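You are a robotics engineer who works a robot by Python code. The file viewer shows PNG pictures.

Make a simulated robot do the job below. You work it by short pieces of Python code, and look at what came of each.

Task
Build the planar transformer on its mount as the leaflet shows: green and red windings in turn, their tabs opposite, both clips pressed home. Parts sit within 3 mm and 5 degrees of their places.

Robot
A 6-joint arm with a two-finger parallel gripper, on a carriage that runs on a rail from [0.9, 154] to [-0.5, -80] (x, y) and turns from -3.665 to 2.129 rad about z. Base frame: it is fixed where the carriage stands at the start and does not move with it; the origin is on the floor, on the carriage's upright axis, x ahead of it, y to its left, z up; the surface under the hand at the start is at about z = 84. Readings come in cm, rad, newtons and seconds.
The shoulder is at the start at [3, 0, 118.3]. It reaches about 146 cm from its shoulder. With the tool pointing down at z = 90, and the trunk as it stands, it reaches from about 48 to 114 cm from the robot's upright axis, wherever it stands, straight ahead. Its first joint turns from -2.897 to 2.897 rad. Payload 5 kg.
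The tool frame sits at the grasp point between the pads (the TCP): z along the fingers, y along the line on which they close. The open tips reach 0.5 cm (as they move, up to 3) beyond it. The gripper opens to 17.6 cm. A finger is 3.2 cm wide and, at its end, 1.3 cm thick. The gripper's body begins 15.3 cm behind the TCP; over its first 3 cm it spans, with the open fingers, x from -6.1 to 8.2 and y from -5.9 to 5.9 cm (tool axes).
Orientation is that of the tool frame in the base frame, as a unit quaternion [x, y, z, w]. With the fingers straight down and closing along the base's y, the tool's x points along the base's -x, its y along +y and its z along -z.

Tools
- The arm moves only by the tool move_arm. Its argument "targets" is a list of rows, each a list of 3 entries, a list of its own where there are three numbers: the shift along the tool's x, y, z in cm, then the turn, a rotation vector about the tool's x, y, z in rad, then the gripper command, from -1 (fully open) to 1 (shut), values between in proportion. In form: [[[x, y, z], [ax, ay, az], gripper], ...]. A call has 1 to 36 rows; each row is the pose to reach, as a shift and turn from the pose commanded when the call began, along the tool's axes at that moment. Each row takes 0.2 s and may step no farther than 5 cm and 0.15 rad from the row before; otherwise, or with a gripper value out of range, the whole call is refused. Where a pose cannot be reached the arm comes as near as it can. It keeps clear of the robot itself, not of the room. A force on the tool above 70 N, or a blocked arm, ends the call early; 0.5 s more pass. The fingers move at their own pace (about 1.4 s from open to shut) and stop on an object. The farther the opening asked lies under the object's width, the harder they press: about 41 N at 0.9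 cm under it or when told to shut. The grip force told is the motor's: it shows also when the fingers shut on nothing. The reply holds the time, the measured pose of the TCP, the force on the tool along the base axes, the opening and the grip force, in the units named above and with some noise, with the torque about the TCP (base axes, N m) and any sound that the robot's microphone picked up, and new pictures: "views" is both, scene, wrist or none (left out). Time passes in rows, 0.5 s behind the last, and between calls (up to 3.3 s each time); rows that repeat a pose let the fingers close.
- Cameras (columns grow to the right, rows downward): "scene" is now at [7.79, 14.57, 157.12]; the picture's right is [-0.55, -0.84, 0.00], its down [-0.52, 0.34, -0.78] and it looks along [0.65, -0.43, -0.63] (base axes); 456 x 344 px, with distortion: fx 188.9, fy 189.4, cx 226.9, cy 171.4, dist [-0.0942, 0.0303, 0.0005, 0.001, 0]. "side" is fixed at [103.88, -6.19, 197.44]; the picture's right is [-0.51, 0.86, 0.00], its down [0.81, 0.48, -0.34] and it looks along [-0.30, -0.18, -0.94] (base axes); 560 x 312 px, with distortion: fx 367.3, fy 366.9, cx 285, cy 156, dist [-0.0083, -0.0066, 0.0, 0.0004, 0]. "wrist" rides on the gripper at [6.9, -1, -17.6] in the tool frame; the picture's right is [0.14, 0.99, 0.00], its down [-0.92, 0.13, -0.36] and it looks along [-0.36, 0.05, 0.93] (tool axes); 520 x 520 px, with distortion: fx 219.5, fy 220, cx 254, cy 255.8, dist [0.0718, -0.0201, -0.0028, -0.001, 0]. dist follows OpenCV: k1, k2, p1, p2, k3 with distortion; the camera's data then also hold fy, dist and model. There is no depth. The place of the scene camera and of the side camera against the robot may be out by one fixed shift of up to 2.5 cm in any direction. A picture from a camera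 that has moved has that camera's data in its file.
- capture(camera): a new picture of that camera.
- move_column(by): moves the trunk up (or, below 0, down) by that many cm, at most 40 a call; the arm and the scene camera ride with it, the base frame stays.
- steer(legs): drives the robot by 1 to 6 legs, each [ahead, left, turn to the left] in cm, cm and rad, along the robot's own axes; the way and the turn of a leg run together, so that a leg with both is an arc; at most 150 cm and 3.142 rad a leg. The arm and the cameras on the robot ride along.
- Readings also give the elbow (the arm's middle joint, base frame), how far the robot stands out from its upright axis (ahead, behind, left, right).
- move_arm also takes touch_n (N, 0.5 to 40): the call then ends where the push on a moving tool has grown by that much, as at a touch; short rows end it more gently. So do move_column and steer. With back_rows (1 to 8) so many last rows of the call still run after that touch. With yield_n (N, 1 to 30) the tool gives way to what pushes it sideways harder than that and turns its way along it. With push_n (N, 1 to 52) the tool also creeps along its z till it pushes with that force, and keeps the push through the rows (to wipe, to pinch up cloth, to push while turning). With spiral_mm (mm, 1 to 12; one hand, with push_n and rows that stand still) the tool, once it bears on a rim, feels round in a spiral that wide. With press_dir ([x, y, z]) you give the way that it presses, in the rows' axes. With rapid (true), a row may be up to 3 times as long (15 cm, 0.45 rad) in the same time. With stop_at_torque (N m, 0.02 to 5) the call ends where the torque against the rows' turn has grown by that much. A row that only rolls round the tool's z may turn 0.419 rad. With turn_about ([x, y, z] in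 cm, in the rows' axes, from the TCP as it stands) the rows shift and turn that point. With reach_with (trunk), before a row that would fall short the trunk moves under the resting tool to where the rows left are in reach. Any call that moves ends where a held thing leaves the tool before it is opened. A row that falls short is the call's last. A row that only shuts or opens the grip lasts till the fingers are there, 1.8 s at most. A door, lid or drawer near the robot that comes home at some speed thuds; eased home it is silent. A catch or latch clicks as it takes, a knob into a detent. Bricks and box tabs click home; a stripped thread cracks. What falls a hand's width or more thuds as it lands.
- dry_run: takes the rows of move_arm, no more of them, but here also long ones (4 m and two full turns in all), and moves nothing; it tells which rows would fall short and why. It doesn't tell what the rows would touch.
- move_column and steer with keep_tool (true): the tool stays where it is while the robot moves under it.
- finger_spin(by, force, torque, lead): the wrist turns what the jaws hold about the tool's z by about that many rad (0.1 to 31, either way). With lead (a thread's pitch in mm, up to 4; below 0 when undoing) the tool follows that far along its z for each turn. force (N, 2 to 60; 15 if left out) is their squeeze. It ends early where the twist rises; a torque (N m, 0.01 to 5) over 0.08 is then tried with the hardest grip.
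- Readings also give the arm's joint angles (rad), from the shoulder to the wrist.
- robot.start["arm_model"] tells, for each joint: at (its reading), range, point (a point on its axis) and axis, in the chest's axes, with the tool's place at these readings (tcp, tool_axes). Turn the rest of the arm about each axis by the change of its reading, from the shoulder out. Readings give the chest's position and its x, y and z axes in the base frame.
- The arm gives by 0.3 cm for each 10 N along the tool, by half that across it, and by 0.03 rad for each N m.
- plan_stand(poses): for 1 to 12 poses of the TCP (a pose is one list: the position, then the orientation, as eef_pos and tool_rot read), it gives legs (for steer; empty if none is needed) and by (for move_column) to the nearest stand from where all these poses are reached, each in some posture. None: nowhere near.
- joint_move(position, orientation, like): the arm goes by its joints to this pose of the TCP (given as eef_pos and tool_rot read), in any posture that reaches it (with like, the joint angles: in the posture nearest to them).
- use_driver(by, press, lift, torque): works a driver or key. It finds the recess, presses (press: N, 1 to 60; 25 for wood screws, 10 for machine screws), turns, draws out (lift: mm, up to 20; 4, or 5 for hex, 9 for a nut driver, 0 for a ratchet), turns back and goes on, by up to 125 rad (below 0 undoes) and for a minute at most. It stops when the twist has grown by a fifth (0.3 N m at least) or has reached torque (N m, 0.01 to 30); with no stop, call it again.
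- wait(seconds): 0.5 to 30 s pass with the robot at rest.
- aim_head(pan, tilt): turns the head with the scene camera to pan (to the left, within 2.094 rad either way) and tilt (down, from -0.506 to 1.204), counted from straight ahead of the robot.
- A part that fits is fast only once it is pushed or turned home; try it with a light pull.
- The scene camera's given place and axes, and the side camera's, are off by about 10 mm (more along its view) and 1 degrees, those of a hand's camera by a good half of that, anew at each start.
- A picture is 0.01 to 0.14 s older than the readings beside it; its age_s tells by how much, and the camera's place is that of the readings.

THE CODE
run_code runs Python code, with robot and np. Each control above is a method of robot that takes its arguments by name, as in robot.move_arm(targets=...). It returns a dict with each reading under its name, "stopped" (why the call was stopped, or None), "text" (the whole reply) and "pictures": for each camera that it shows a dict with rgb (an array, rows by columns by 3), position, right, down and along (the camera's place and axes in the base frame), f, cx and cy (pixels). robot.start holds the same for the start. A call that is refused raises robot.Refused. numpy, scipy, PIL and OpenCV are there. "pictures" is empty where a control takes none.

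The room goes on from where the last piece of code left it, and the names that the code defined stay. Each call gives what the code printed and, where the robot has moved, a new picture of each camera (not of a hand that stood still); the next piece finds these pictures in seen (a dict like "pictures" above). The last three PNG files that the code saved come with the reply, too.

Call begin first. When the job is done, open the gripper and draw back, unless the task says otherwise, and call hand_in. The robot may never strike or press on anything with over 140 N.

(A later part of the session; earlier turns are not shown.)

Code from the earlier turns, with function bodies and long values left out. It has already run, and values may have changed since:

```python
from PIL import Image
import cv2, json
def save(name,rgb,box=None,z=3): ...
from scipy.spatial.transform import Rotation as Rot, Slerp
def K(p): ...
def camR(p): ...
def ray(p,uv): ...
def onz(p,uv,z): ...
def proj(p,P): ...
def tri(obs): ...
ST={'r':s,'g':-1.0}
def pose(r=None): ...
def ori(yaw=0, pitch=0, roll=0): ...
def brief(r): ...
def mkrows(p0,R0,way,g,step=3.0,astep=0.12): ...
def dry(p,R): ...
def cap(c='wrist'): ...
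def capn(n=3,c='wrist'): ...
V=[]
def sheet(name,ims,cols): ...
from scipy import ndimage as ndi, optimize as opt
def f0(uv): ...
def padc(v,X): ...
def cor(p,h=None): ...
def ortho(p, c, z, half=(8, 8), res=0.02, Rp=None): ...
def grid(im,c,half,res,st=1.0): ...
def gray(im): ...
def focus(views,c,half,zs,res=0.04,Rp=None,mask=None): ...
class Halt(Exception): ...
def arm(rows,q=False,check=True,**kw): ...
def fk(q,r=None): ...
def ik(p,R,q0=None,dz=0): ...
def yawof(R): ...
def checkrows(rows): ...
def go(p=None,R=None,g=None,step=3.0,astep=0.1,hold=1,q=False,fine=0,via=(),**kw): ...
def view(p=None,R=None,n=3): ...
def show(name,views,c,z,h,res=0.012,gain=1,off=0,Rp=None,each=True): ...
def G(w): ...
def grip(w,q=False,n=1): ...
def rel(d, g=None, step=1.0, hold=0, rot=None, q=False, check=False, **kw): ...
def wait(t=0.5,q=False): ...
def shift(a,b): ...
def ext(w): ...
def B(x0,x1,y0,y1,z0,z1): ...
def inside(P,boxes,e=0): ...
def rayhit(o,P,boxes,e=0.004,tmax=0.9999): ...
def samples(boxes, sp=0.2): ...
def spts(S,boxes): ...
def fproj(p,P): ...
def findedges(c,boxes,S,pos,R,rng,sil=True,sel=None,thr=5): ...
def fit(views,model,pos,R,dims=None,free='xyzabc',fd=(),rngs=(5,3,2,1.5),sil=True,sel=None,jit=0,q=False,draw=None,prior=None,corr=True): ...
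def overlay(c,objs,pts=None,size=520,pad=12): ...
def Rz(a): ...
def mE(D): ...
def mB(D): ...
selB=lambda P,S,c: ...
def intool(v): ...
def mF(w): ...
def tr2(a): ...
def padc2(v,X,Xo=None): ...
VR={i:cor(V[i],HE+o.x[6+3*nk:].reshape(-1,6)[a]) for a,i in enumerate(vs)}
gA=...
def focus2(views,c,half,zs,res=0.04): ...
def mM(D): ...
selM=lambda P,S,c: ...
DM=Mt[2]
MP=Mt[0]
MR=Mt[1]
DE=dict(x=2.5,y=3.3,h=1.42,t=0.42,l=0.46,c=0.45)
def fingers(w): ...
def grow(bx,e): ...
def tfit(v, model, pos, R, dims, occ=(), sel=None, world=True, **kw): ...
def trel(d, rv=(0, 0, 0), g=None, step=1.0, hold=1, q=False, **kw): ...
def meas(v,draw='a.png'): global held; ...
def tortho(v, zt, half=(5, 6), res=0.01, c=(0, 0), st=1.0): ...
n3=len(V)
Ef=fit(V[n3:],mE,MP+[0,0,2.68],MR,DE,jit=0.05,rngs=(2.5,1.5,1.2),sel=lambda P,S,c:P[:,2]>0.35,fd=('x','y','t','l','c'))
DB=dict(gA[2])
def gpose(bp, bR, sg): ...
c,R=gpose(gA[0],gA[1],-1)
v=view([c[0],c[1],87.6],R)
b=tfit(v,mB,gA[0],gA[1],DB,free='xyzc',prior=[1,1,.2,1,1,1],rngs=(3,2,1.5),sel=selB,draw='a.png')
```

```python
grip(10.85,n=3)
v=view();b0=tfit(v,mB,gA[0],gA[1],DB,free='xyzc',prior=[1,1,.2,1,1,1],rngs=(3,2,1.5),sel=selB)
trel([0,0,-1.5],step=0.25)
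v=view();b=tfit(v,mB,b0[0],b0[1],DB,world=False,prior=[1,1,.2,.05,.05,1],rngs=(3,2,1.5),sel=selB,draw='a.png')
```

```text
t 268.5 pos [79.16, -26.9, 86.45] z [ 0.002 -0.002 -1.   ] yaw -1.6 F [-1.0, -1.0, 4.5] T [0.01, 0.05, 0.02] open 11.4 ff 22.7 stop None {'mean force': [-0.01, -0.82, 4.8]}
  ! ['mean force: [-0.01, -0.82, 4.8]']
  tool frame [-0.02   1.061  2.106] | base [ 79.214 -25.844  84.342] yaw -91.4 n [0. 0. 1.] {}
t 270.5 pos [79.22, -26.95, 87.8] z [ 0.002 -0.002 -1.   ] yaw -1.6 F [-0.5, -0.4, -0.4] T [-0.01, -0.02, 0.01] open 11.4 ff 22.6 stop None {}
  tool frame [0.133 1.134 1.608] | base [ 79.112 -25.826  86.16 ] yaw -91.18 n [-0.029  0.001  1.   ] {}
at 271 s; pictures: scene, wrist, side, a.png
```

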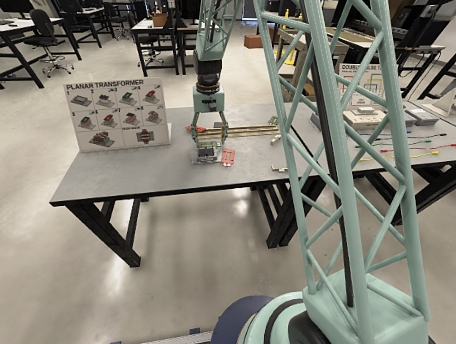

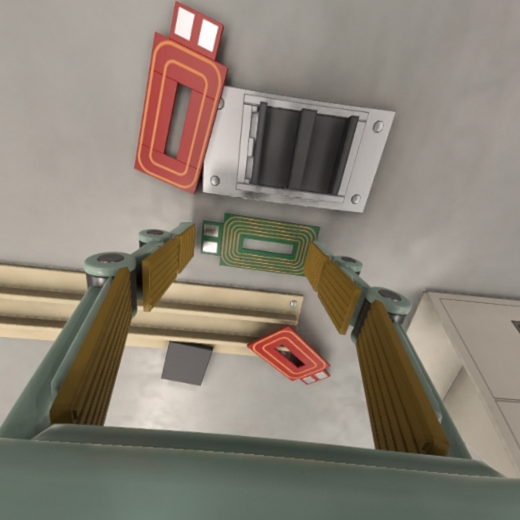

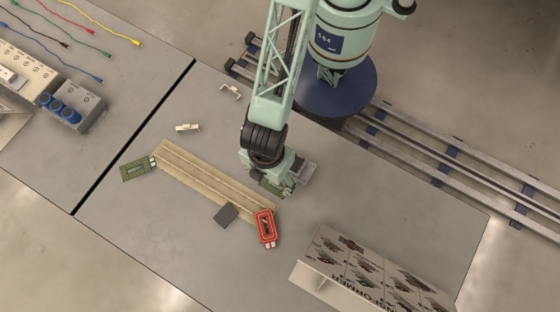

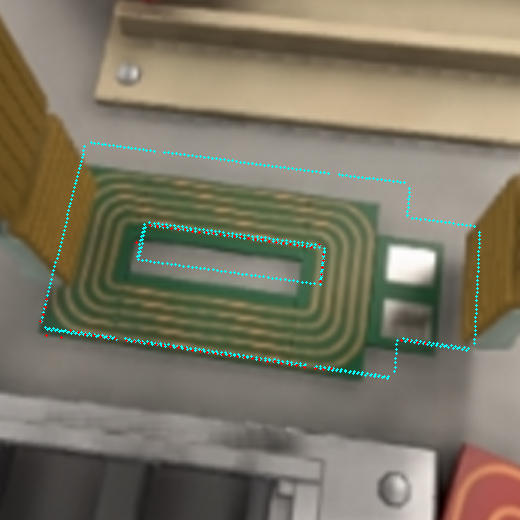

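```python
print(ST['r']['text'])
v=view()
gA=fit([v],mB,gA[0]+[0,.6,0],gA[1],DB,free='xyc',rngs=(6,3,2,1.5),sel=lambda P,S,c:(P[:,0]<6.3)&(P[:,0]>-4),draw='a.png')
vv=V[-3]
save('b.png',vv['rgb'][::-1,::-1],(160,225,370,320),8)
save('c.png',V[0]['rgb'][::-1,::-1],(90,190,190,280),10)
```

```text
time: 271.0
eef_pos: [79.21, -26.96, 87.77]
tool_rot: [0.014, 1.0, -0.001, 0.001]
wrist_force: [0.0, 0.3, -0.5]
mean force: [-0.17, 0.12, -0.47]
torque: [-0.01, 0.0, 0.01]
opening: 10.72
finger_force: 0.0
joint angles: [-0.171, 0.663, 0.0, 1.772, -0.002, 0.705, 0.202]
elbow: [45.71, -32.93, 153.85]
trunk travel left (down, up): [-2.2, 32.8]
robot x, y, heading: [-0.04, -40.34, 0.003]
stands out: [85.8, 24.7, 217.4, 62.8]
chest position: [-0.3, -40.3, 105.63]
chest axes: [[1.0, 0.0016, 0.0], [-0.0016, 1.0, 0.0], [0.0, 0.0, 1.0]]
head pan, tilt: [-0.152, 0.798]
pos [ 79.425 -25.137  84.339] yaw -91.47 n [ 0. -0.  1.] {} med 0.096 168
at 272 s; pictures: scene, wrist, side, a.png, b.png, c.png
```

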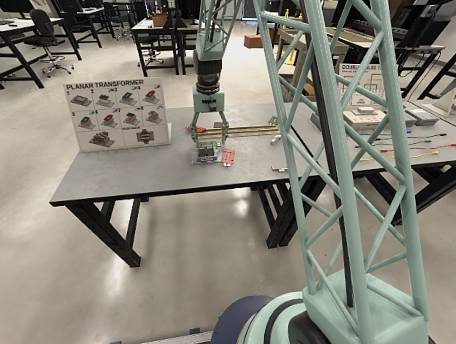

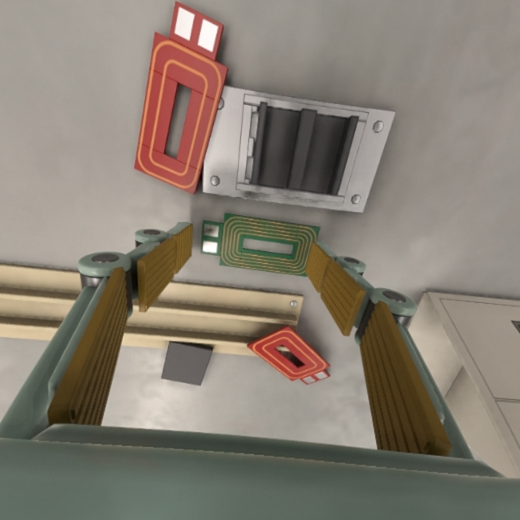

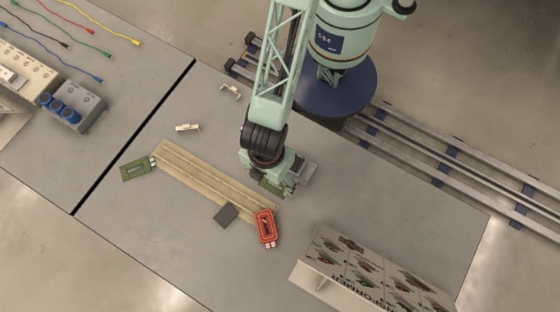

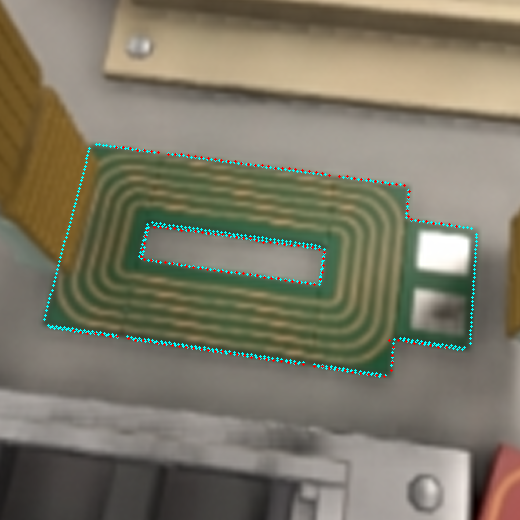

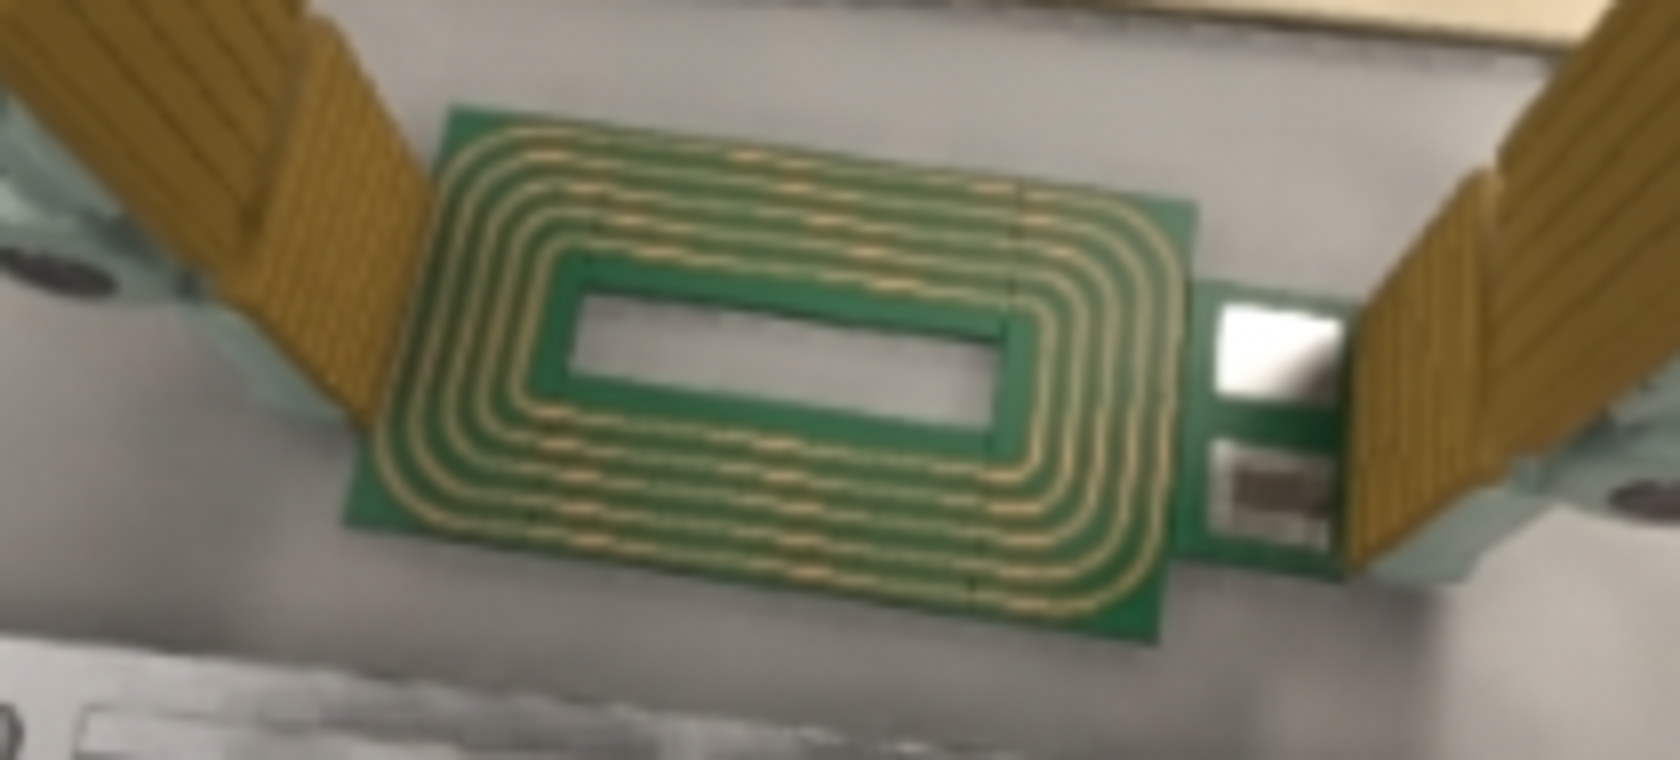

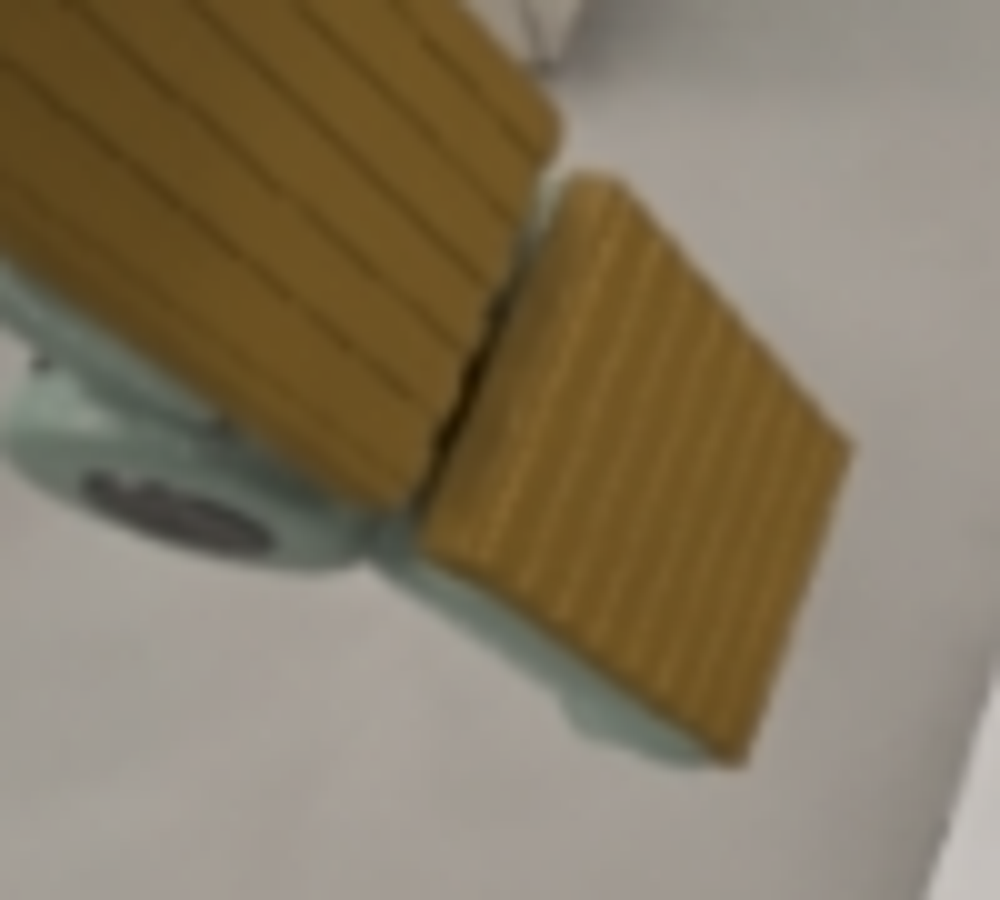

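```python
def seat_tips(w0=12.3):
    r=trel([0,0,1.5],step=0.1,touch_n=3,hold=0,q=True)
    if not r['stopped']: raise Halt('no touch')
    wait(0.6)
grip(12.3,n=2,q=True)
v=view();b=tfit(v,mB,gA[0],gA[1],DB,free='xyzc',prior=[1,1,.2,1,1,1],rngs=(3,2,1.5),sel=lambda P,S,c:(P[:,0]<6.3)&(P[:,0]>-4))
trel([b[0][0],b[0][1]-1.0,0.8],step=0.3)
v=view();b=tfit(v,mB,gA[0],gA[1],DB,free='xyzc',prior=[1,1,.2,1,1,1],rngs=(3,2,1.5),sel=selB)
seat_tips()
grip(11.7,n=2);grip(11.15,n=3)
def track(b,n=1):
    v=view(n=n);V.pop()
    b=tfit(v,mB,b[0],b[1],DB,world=False,prior=[1,1,.5,.1,.1,1],rngs=(2,1.5,1.5),sel=selB,q=True)
    print('t',ST['r']['time'],'open',ST['r']['opening'],'ff',ST['r']['finger_force'],'F',ST['r']['mean force'],'board',b[0],'n',b[1].as_matrix()[:,2]);return b
v=view();b=tfit(v,mB,gA[0],gA[1],DB,free='xyzc',prior=[1,1,.2,1,1,1],rngs=(3,2,1.5),sel=selB)
b=track(b)
trel([0,0,-0.55],step=0.25)
for i in range(6): b=track(b)
```

```text
tool frame [-0.029  1.748  3.464] | base [ 79.295 -25.221  84.303] yaw -91.47 n [-0. -0.  1.] {}
t 274.0 pos [79.35, -26.25, 86.94] z [-0.    -0.004 -1.   ] yaw -1.6 F [-0.4, 0.4, 0.3] T [0.01, 0.04, 0.02] open 12.32 ff 0.0 stop None {}
  tool frame [0.074 0.962 2.531] | base [ 79.238 -25.301  84.337] yaw -91.43 n [0. 0. 1.] {}
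t 276.7 pos [79.21, -26.08, 86.14] z [ 0.002 -0.002 -1.   ] yaw -1.6 F [-1.3, 0.1, 0.5] T [-0.02, -0.01, -0.02] open 12.32 ff 0.2 stop stopped in row 9: the force on the tool changed by as much as was asked; the commanded pose now lies on the row's line, as far along as the tool got {}
  ! ["stopped in row 9: the force on the tool changed by as much as was asked; the commanded pose now lies on the row's line, as far along as the tool got"]
t 277.3 pos [79.21, -26.08, 86.14] z [ 0.002 -0.002 -1.   ] yaw -1.6 F [0.2, -0.9, 0.2] T [0.0, 0.02, -0.02] open 12.32 ff 0.1 stop None {'mean force': [-0.21, -0.12, 0.16]}
t 278.0 pos [79.14, -26.16, 86.31] z [ 0.002 -0.002 -1.   ] yaw -1.6 F [-0.7, -0.5, 4.1] T [0.0, 0.05, 0.01] open 11.71 ff 0.1 stop None {'mean force': [0.09, -0.47, 2.62]}
  ! ['mean force: [0.09, -0.47, 2.62]']
t 279.0 pos [79.27, -26.26, 86.4] z [-0.    -0.002 -1.   ] yaw -1.6 F [-0.4, -0.5, 4.2] T [0.01, 0.06, -0.05] open 11.41 ff 8.9 stop None {'mean force': [-0.55, -0.47, 4.27]}
  ! ['mean force: [-0.55, -0.47, 4.27]']
  tool frame [-0.102  1.054  2.096] | base [ 79.402 -25.213  84.302] yaw -91.52 n [-0.  0.  1.] {}
t 280.1 open 11.41 ff 9.2 F [-0.32, -0.08, 4.74] board [-0.098  1.067  2.085] n [-0.001  0.011 -1.   ]
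t 280.9 pos [79.19, -26.28, 86.8] z [ 0.002 -0.002 -1.   ] yaw -1.6 F [-0.3, -0.6, 0.6] T [0.01, 0.02, -0.03] open 11.35 ff 8.0 stop None {}
t 281.4 open 11.35 ff 8.2 F [0.01, -0.05, -0.39] board [-0.262  1.047  2.205] n [-0.068  0.006 -0.998]
t 281.9 open 11.35 ff 7.8 F [0.23, -0.02, 0.11] board [-0.257  1.051  2.186] n [-0.07   0.003 -0.998]
t 282.4 open 11.35 ff 8.0 F [-0.37, 0.21, -0.04] board [-0.255  1.05   2.174] n [-0.073  0.001 -0.997]
t 282.9 open 11.35 ff 8.5 F [-0.22, -0.37, -0.25] board [-0.248  1.048  2.155] n [-0.075  0.002 -0.997]
t 283.5 open 11.35 ff 8.2 F [0.0, -0.13, -0.35] board [-0.254  1.045  2.18 ] n [-0.071  0.002 -0.997]
t 284.0 open 11.35 ff 8.4 F [0.06, 0.08, -0.27] board [-0.247  1.05   2.15 ] n [-0.075  0.002 -0.997]
at 284 s; pictures: scene, wrist, side
```

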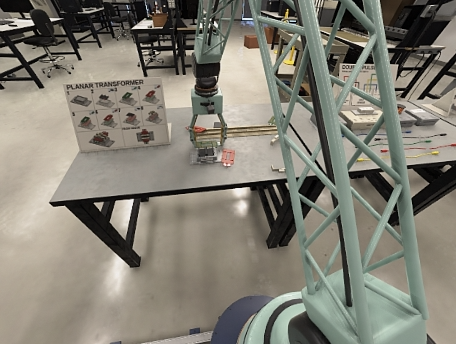

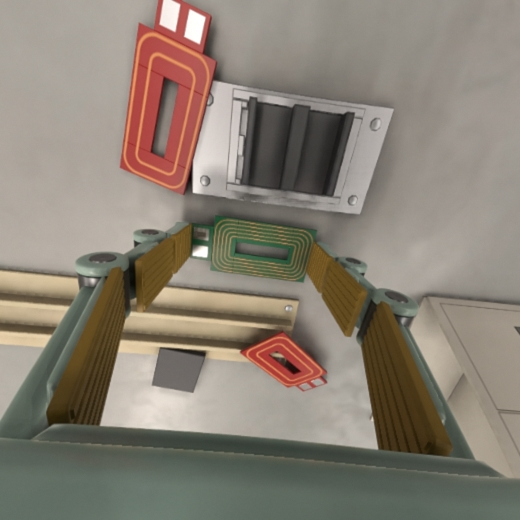

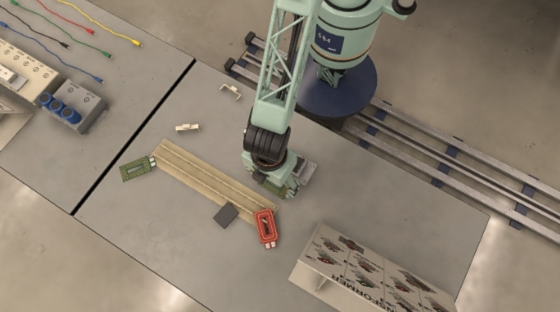

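```python
hb=b
VK=[V[i] for i in (12,13,14,15,16,17,18,19,20,21,22,23)]
def mR(D):
    return [B(-D['bx'],D['bx'],-D['by'],D['by'],0,D['bt']),B(-D['o'],-D['i'],-D['ry'],D['ry'],D['bt'],D['h']),B(D['i'],D['o'],-D['ry'],D['ry'],D['bt'],D['h'])]
zs=np.arange(84,87,0.1)
for c in [(86.8,-50),(90,-50),(84.3,-50)]:
    f=focus([V[i] for i in (11,12,13,14,18,19,22)],c,(1.0,4),zs);print(zs[f.argmax()],f)
show('a.png',[V[i] for i in (11,12,14,19,20)],(88.5,-46),86,(7,7),0.025)
Image.fromarray(overlay(cor(intool(capn(2))),[(mB(DB),hb[0],hb[1])],size=1000)).save('b.png')
```

```text
85.6999999999999 [0.394 0.36  0.32  0.279 0.242 0.214 0.195 0.189 0.2   0.228 0.274 0.334 0.403 0.476 0.546 0.6   0.631 0.633 0.606 0.556 0.489 0.412 0.336 0.27
 0.218 0.182 0.161 0.151 0.149 0.152]
85.6999999999999 [0.198 0.204 0.216 0.221 0.223 0.235 0.251 0.258 0.268 0.289 0.32  0.363 0.415 0.472 0.529 0.578 0.607 0.611 0.588 0.542 0.481 0.413 0.343 0.281
 0.228 0.19  0.163 0.147 0.141 0.144]
84.49999999999997 [0.369 0.445 0.531 0.612 0.671 0.699 0.692 0.654 0.593 0.52  0.443 0.37  0.305 0.25  0.203 0.166 0.138 0.118 0.106 0.1   0.099 0.101 0.104 0.106
 0.108 0.11  0.114 0.117 0.12  0.122]
at 284 s; pictures: a.png, b.png
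```

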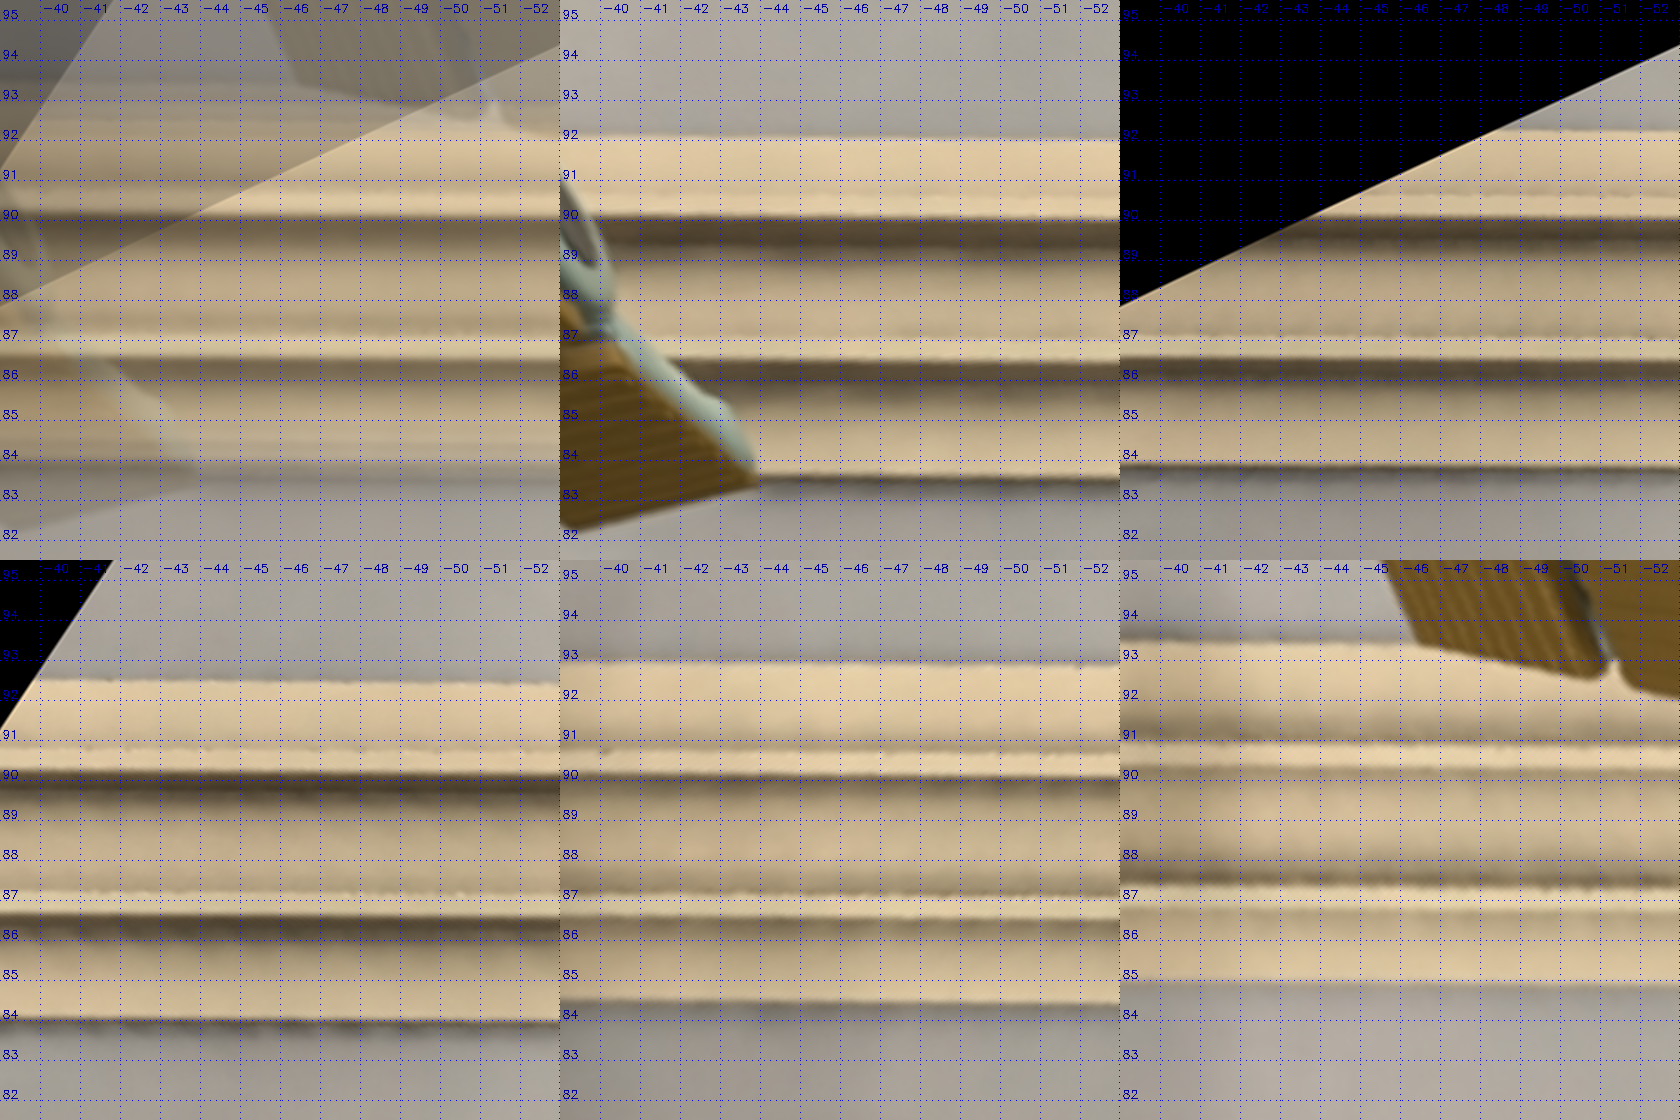

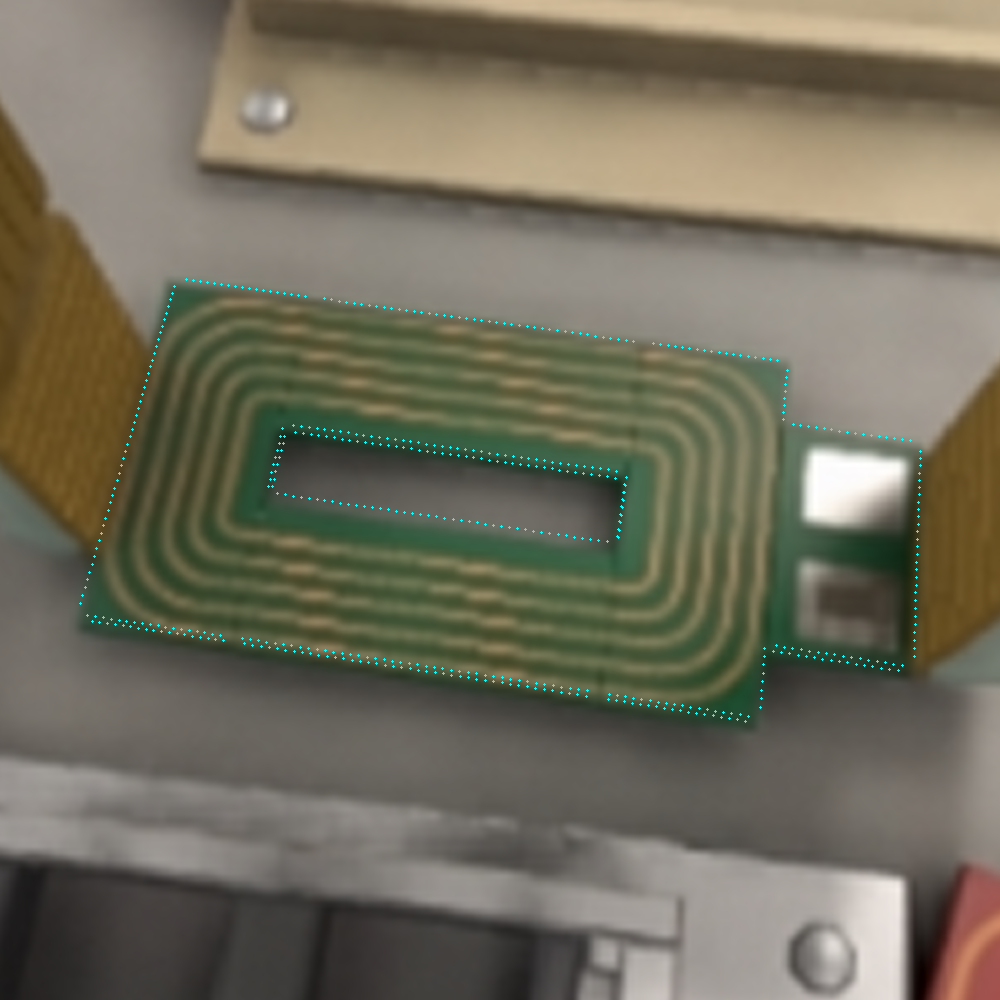

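```python
FEAT={'g':lambda p:(p[...,1]-p[...,0])/(p.sum(-1)+60)*600,'r':lambda p:(p[...,0]-p[...,1])/(p.sum(-1)+60)*400,'k':lambda p:-p.mean(-1),'w':lambda p:p.mean(-1),'y':lambda p:(p[...,0]-p[...,2])*3}
findedges0=findedges;CUR={'f':None}
def findedges(c,boxes,S,pos,R,rng,sil=True,sel=None,thr=5):
    if CUR['f'] is None: return findedges0(c,boxes,S,pos,R,rng,sil,sel,thr)
    P=spts(S,boxes);o=R.inv().apply(c['position']-pos);d=o-P
    f1=(d*S[:,7:10]).sum(1)>0;f2=(d*S[:,10:13]).sum(1)>0
    ok=(f1!=f2)&~rayhit(o,P,boxes)
    dn=-d/np.linalg.norm(d,axis=1)[:,None]
    ok&=~rayhit(o,P+0.02*(S[:,7:10]+S[:,10:13]),boxes,tmax=3)     # only true outlines
    if sel is not None: ok&=sel(P,S,c)
    S=S[ok];P=P[ok]
    if not len(P): return S,np.zeros((0,2)),np.zeros((0,2)),np.zeros(0)
    W=R.apply(P)+pos
    uv=fproj(c,W);t=fproj(c,W+R.apply(S[:,4:7])*0.1)-uv;t/=np.linalg.norm(t,axis=1)[:,None];n=np.c_[-t[:,1],t[:,0]]
    n*=np.sign(((fproj(c,W+R.apply(S[:,7:10]+S[:,10:13])*0.1)-uv)*n).sum(1))[:,None]
    ks=np.arange(-rng-1.5,rng+1.51,0.25);im=np.asarray(c['rgb'],np.float32);pr=0
    for dt in(-1,0,1):
        Q=(uv+dt*t)[:,None]+ks[None,:,None]*n[:,None]
        pr=pr+cv2.remap(im,Q[...,0].astype(np.float32),Q[...,1].astype(np.float32),cv2.INTER_CUBIC)/3
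    g=-ndi.gaussian_filter1d(FEAT[CUR['f']](pr),1.6,axis=1,order=1)*4
    pk=np.zeros_like(g);pk[:,1:-1]=(g[:,1:-1]>=g[:,2:])&(g[:,1:-1]>g[:,:-2])
    sc=g*pk*np.exp(-.5*(ks/rng)**2)*(np.abs(ks)<=rng);j=sc.argmax(1).clip(1,len(ks)-2);i=np.arange(len(j))
    a,b,cc_=g[i,j-1],g[i,j],g[i,j+1];off=ks[j]+0.25*np.clip(0.5*(a-cc_)/(a-2*b+cc_-1e-9),-1,1)
    good=(sc[i,j]>0)&(b>3)&(uv.min(1)>4)&(uv.max(1)<515)
    return S[good],(uv+off[:,None]*n)[good],n[good],np.clip(b/12,0.3,1)[good]
fit0=fit
def fit(*a,feat=None,**k):
    CUR['f']=feat
    try: return fit0(*a,**k)
    finally: CUR['f']=None
gG=fit([VR[i] for i in(0,1,2,3,5,6,4,7,8)],mB,(79.11,-25.97,84.3),Rz(-91.8),DB,free='xyzc',fd=('x','y','sx','sy','ty','t'),rngs=(2.5,2,1.5,1.5),sel=selB,corr=False,feat='g')
v=view(n=3)
for ft,D in(('g',gG[2]),):
    b=tfit(v,mB,hb[0]+[.15,0,-.08],Rot.from_euler('y',180,degrees=True)*Rz(-90),D,world=False,prior=[1,1,.5,.1,.1,1],rngs=(2.5,1.5,1.5),sel=selB,feat=ft,draw='a.png')
```

```text
pos [ 79.109 -25.993  84.307] yaw -91.72 n [ 0. -0.  1.] {'x': np.float64(4.63), 'y': np.float64(2.722), 'sx': np.float64(2.571), 'sy': np.float64(0.596), 'ty': np.float64(1.689), 't': np.float64(0.114)} med 0.221 1603
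  tool frame [-0.022  1.219  2.391] | base [ 79.251 -25.077  84.427] yaw -91.57 n [0.014 0.012 1.   ] {}
at 284 s; pictures: scene, wrist, side, a.png
```

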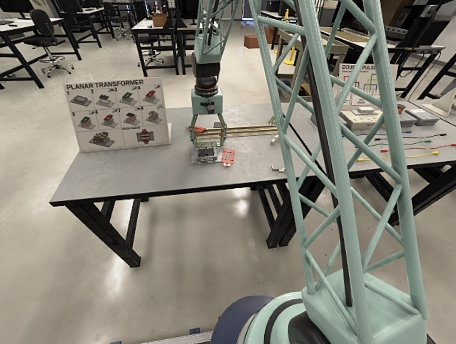

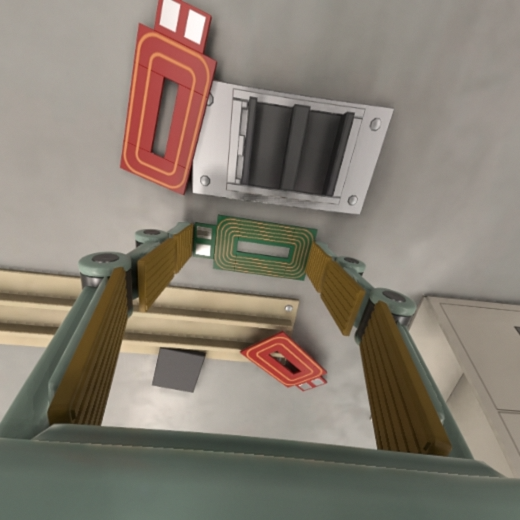

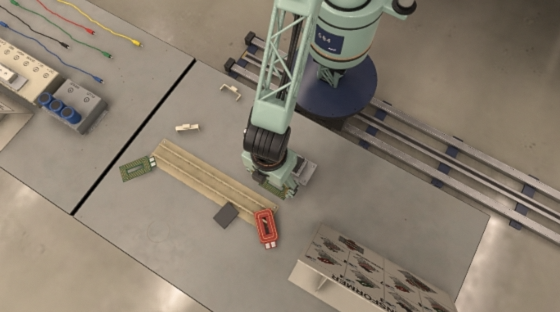

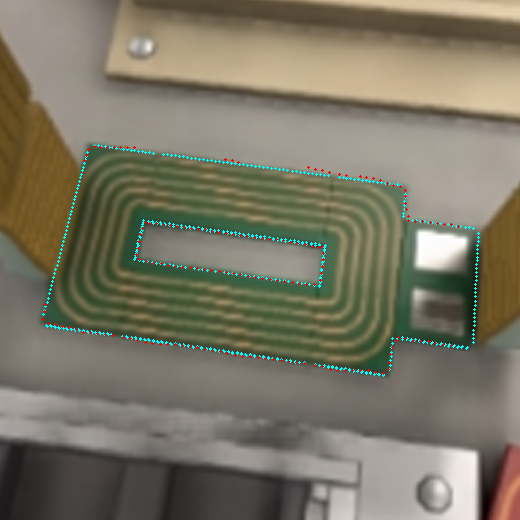

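```python
brief(ST['r']);wait(0.5)
v2=view()
sheet('a.png',[cv2.resize(np.clip(x['rgb'],0,255).astype(np.uint8)[200:300,165:345][::-1,::-1],None,fx=5,fy=5,interpolation=cv2.INTER_CUBIC) for x in (V[-3],V[-2],V[-1])],1)
```

```text
t 284.5 pos [79.19, -26.29, 86.82] z [ 0.002 -0.002 -1.   ] yaw -1.6 F [-1.2, -0.3, 0.3] T [0.0, 0.04, 0.01] open 11.13 ff 0.0 stop None {'mean force': [-0.09, -0.32, -0.18]}
t 285.0 pos [79.19, -26.29, 86.82] z [ 0.002 -0.002 -1.   ] yaw -1.6 F [0.0, 0.3, 0.1] T [0.01, -0.03, -0.01] open 11.13 ff 0.0 stop None {'mean force': [-0.17, -0.36, -0.12]}
at 286 s; pictures: scene, wrist, side, a.png
```

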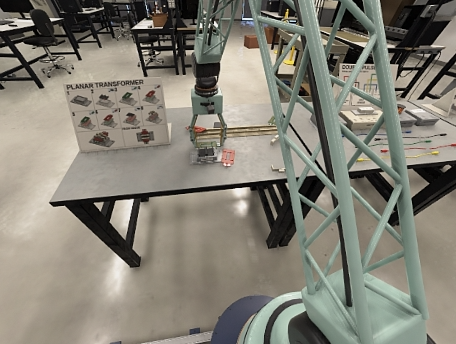

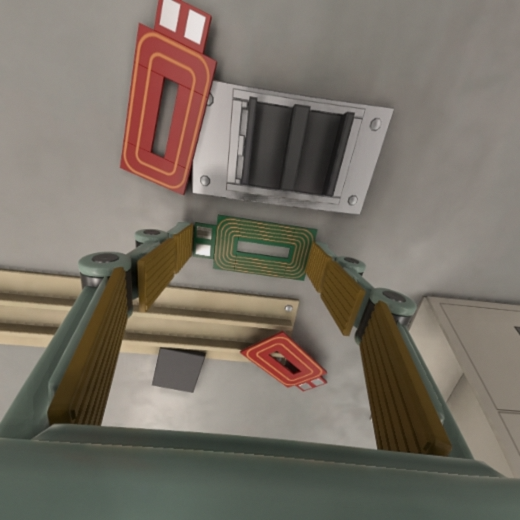

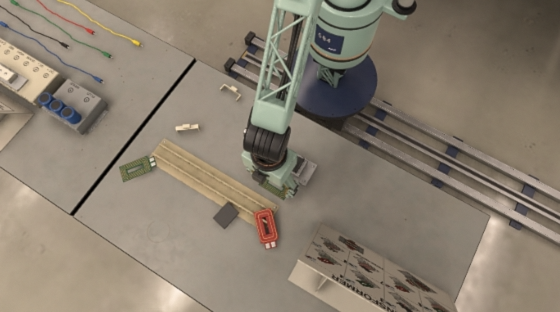

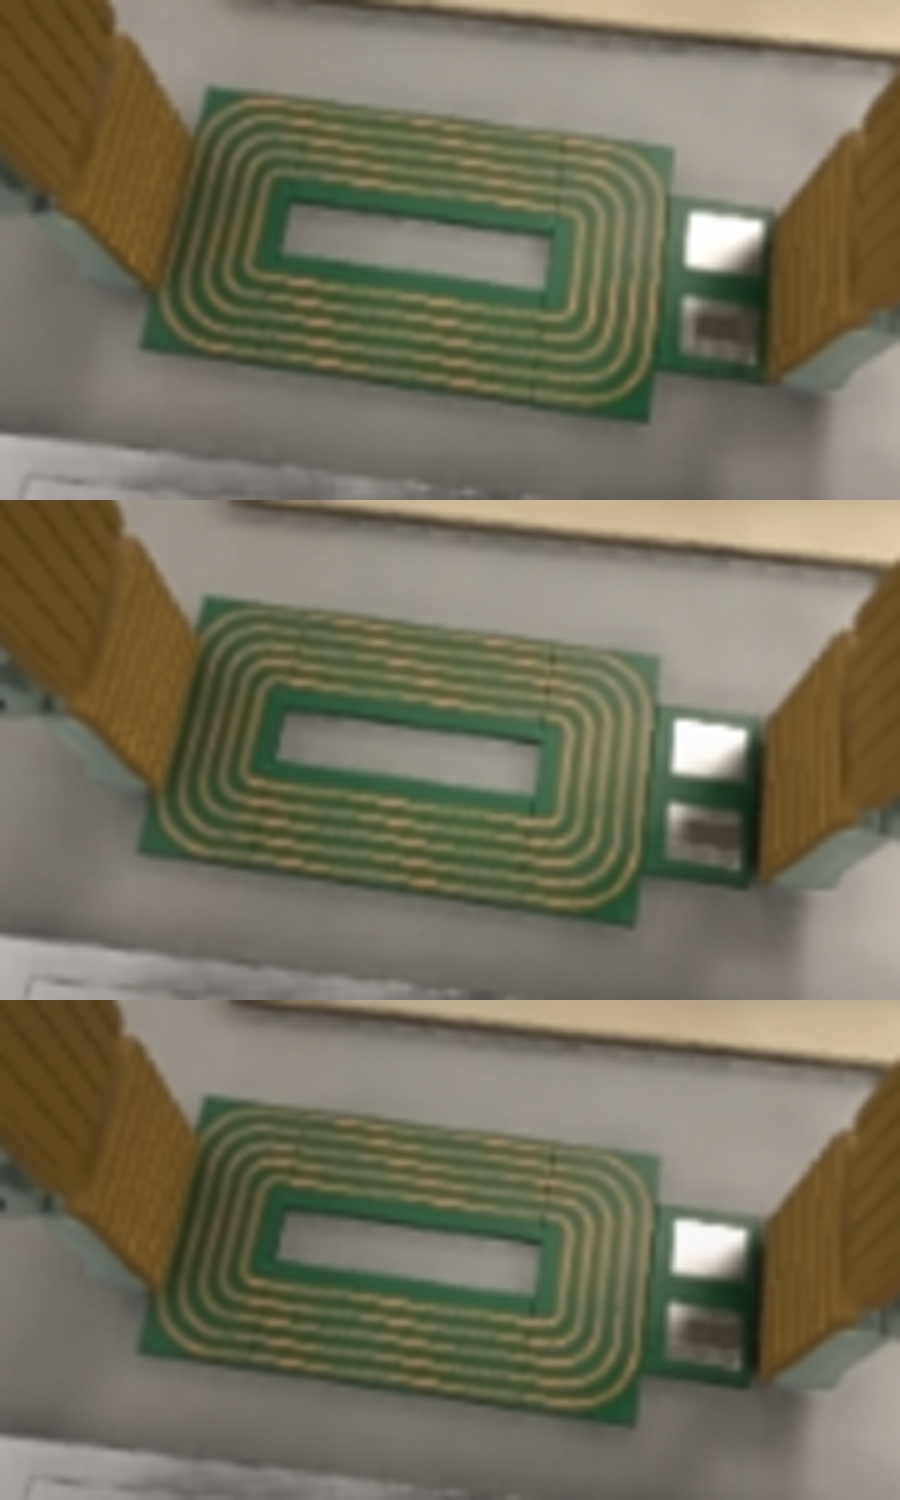

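```python
DG=dict(DB)
def locB(bp,bR,ft,free='xyzc',sel=selB,q=False,draw=None,rngs=(4,2.5,1.5),D=None,prior=[1,1,.1,.1,.1,1]):
    v=view(n=2);b=tfit(v,mB,bp,bR,D or DB,free=free,prior=prior,rngs=rngs,sel=sel,feat=ft,q=q,draw=draw)
    p0,R0=v['tool'];return b,(R0.apply(b[0])+p0,R0*b[1])
def tipgrip(bp,bR,ft,sg,under=0.25):
    # from just above a flat board: centre, seat the tips on the table and close lightly
    for k in range(2):
        b,(bp,bR)=locB(bp,bR,ft)
        cen=b[0]+b[1].apply([1.0,0,0]);ex=b[1].apply([1,0,0])*sg;ang=np.arctan2(-ex[0],ex[1])
        dz=max(0,b[0][2]-2.75)
        if np.hypot(*cen[:2])<0.12 and abs(ang)<0.012 and dz<0.3: break
        trel([cen[0],cen[1],dz],[0,0,ang],step=0.4,q=True)
    r=trel([0,0,1.5],step=0.1,touch_n=3,hold=0,q=True)
    if not r['stopped']: raise Halt('no touch')
    grip(11.7,n=2,q=True);r=grip(11.4-under,n=2)
    if r['finger_force']<3: raise Halt('no grip')
    return bp,bR
def hop(way,step=4.0,astep=0.14,**kw):
    # way: shifts in base axes and yaw changes (deg), relative to the commanded pose
    p0,R0=pose()
    rows=mkrows(p0,R0,[(p0+np.array(d,float),Rz(a)*R0) for d,a in way],ST['g'],step,astep);checkrows(rows)
    print(len(rows),'rows');return arm(rows,**kw)
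trel([0,0,-0.6],q=True);grip(12.3,n=2,q=True)
bp,bR=tipgrip(np.array([79.25,-25.08,84.3]),Rz(-91.5),'g',-1)
p0=pose()[0]
hop([((0,0,0.6),0),((0,-15,0.6),0),((76.6-p0[0],-46.3-p0[1],0.6),0),((76.6-p0[0],-46.3-p0[1],0.1),0)],step=3.8)
```

```text
t 286.2 pos [79.17, -26.28, 87.02] z [ 0.002 -0.002 -1.   ] yaw -1.6 F [0.0, -0.5, 1.2] T [-0.01, -0.02, 0.0] open 11.13 ff 0.1 stop stopped in row 2: the held thing left the tool; the commanded pose is now the measured one {}
  ! ['stopped in row 2: the held thing left the tool; the commanded pose is now the measured one']
  tool frame [-0.224  1.168  3.136] | base [ 79.453 -25.125  83.842] yaw -91.09 n [0. 0. 1.] {}
  tool frame [-0.062  0.987  2.69 ] | base [ 79.387 -25.175  83.77 ] yaw -91.19 n [0. 0. 1.] {}
t 290.3 pos [79.36, -26.23, 86.23] z [ 0.002 -0.    -1.   ] yaw -1.1 F [0.4, -0.1, 0.9] T [-0.02, -0.02, -0.01] open 12.33 ff 0.0 stop stopped in row 5: the force on the tool changed by as much as was asked; the commanded pose now lies on the row's line, as far along as the tool got {}
  ! ["stopped in row 5: the force on the tool changed by as much as was asked; the commanded pose now lies on the row's line, as far along as the tool got"]
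t 292.1 pos [79.28, -26.24, 86.29] z [ 0.002 -0.    -1.   ] yaw -1.1 F [-0.2, -0.5, 5.1] T [0.04, 0.01, -0.01] open 11.41 ff 8.6 stop None {'mean force': [-0.35, -0.28, 4.27]}
  ! ['mean force: [-0.35, -0.28, 4.27]']
8 rows
t 293.1 pos [79.38, -29.11, 86.65] z [ 0.002 -0.    -1.   ] yaw -1.3 F [0.3, -0.5, -0.2] T [0.29, 0.04, -0.01] open 11.1 ff 0.0 stop stopped in row 4: the held thing left the tool; the commanded pose is now the measured one {}
  ! ['stopped in row 4: the held thing left the tool; the commanded pose is now the measured one']
at 293 s; pictures: scene, wrist, side
```

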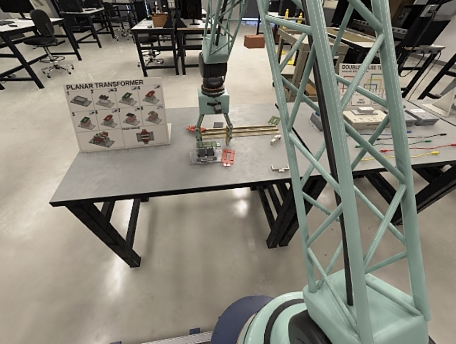

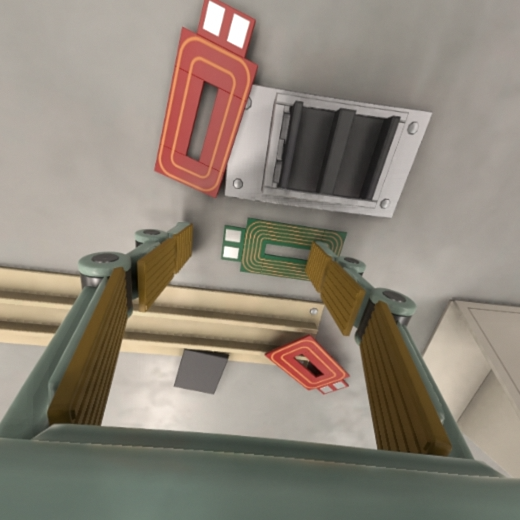

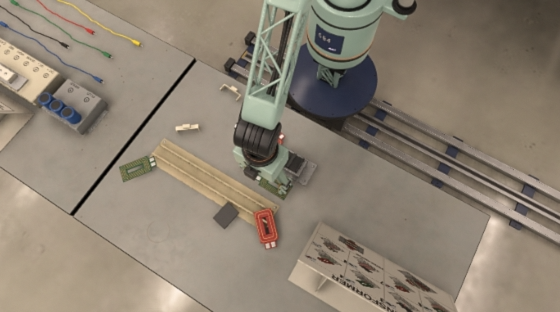

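```python
DG=dict(gG[2]);DG['tx']=6.7
trel([0,0,-1.2],q=True);grip(12.3,n=2,q=True)
trel([0,2.8,0],q=True)
def locB(bp,bR,ft,free='xyzc',sel=selB,q=False,draw=None,rngs=(4,2.5,1.5),D=None,prior=[1,1,.1,.1,.1,1]):
    v=view(n=2);b=tfit(v,mB,bp,bR,D or DG,free=free,prior=prior,rngs=rngs,sel=sel,feat=ft,q=q,draw=draw)
    p0,R0=v['tool'];return b,(R0.apply(b[0])+p0,R0*b[1])
b,(bp,bR)=locB(np.array([79.4,-25.3,84.3]),Rz(-91.2),'g',free='xyc',rngs=(7,4,2,1.5),draw='a.png')
bp,bR=tipgrip(bp,bR,'g',-1)
p0=pose()[0]
hop([((0,-8,0),0)],step=0.8,push_n=3)
```

```text
tool frame [0.106 0.893 3.59 ] | base [ 79.299 -25.055  84.3  ] yaw -91.26 n [-0. -0.  1.] {}
  tool frame [0.093 0.878 3.652] | base [ 79.302 -25.07   84.238] yaw -91.19 n [0. 0. 1.] {}
  tool frame [-0.109  1.048  2.859] | base [ 79.306 -25.215  84.171] yaw -91.19 n [0. 0. 1.] {}
t 300.6 pos [79.28, -26.23, 86.18] z [ 0.002 -0.    -1.   ] yaw -1.1 F [-0.8, 0.5, -0.7] T [-0.01, -0.02, -0.05] open 12.29 ff 0.1 stop stopped in row 10: the force on the tool changed by as much as was asked; the commanded pose now lies on the row's line, as far along as the tool got {}
  ! ["stopped in row 10: the force on the tool changed by as much as was asked; the commanded pose now lies on the row's line, as far along as the tool got"]
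t 302.9 pos [79.48, -26.08, 86.34] z [ 0.002 -0.    -1.   ] yaw -1.1 F [0.1, 0.3, 4.3] T [0.0, 0.03, 0.03] open 11.41 ff 7.6 stop None {'mean force': [-0.56, 0.3, 4.47]}
  ! ['mean force: [-0.56, 0.3, 4.47]']
10 rows
t 305.3 pos [79.24, -34.08, 86.44] z [ 0.002 -0.    -1.   ] yaw -1.1 F [-0.7, -0.2, 3.7] T [-0.01, 0.04, -0.02] open 11.41 ff 7.3 stop None {}
at 305 s; pictures: scene, wrist, side, a.png
```

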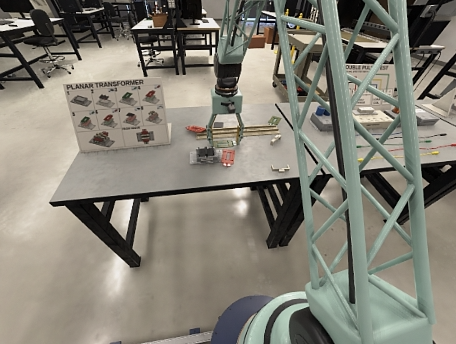

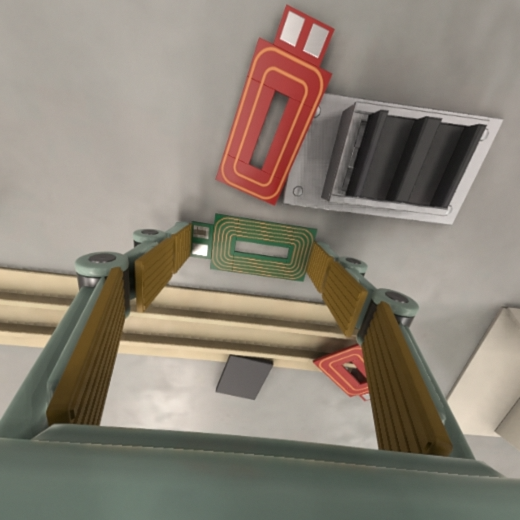

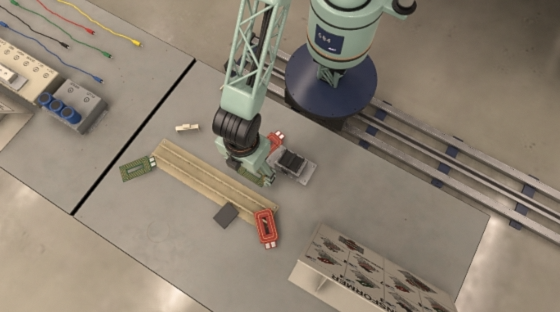

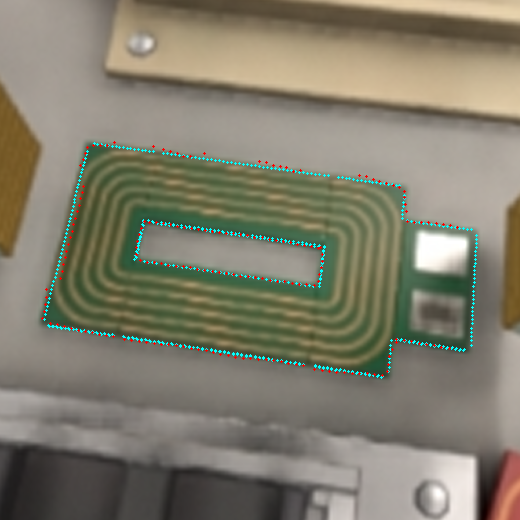

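```python
p0=pose()[0]
hop([((0,-8,0),0),((76.0-p0[0],-46.3-p0[1],0),0)],step=0.8,push_n=3)
hop([((0,0,0),-89)],astep=0.07,push_n=3)
trel([0,0,-0.05],q=True);grip(12.5,n=2,q=True)
trel([0,0,-3],q=True)
b,(bp,bR)=locB(np.array([77.0,-46.3,84.3]),Rz(180),'g',free='xyc',rngs=(7,4,2,1.5),draw='a.png')
```

```text
17 rows
t 309.2 pos [76.03, -46.35, 86.59] z [-0.    -0.004 -1.   ] yaw -1.0 F [2.0, 1.3, 3.4] T [-0.19, -0.07, 0.08] open 11.25 ff 2.9 stop None {}
23 rows
t 310.5 pos [76.04, -46.39, 86.5] z [ 0.003 -0.01  -1.   ] yaw -11.7 F [-0.1, 0.0, 0.8] T [-0.04, 0.01, -0.03] open 11.15 ff 0.1 stop stopped in row 5: the held thing left the tool; the commanded pose is now the measured one {}
  ! ['stopped in row 5: the held thing left the tool; the commanded pose is now the measured one']
  tool frame [-0.419  0.921  5.483] | base [ 76.838 -45.73   84.295] yaw -171.08 n [0.001 0.001 1.   ] {}
at 313 s; pictures: scene, wrist, side, a.png
```

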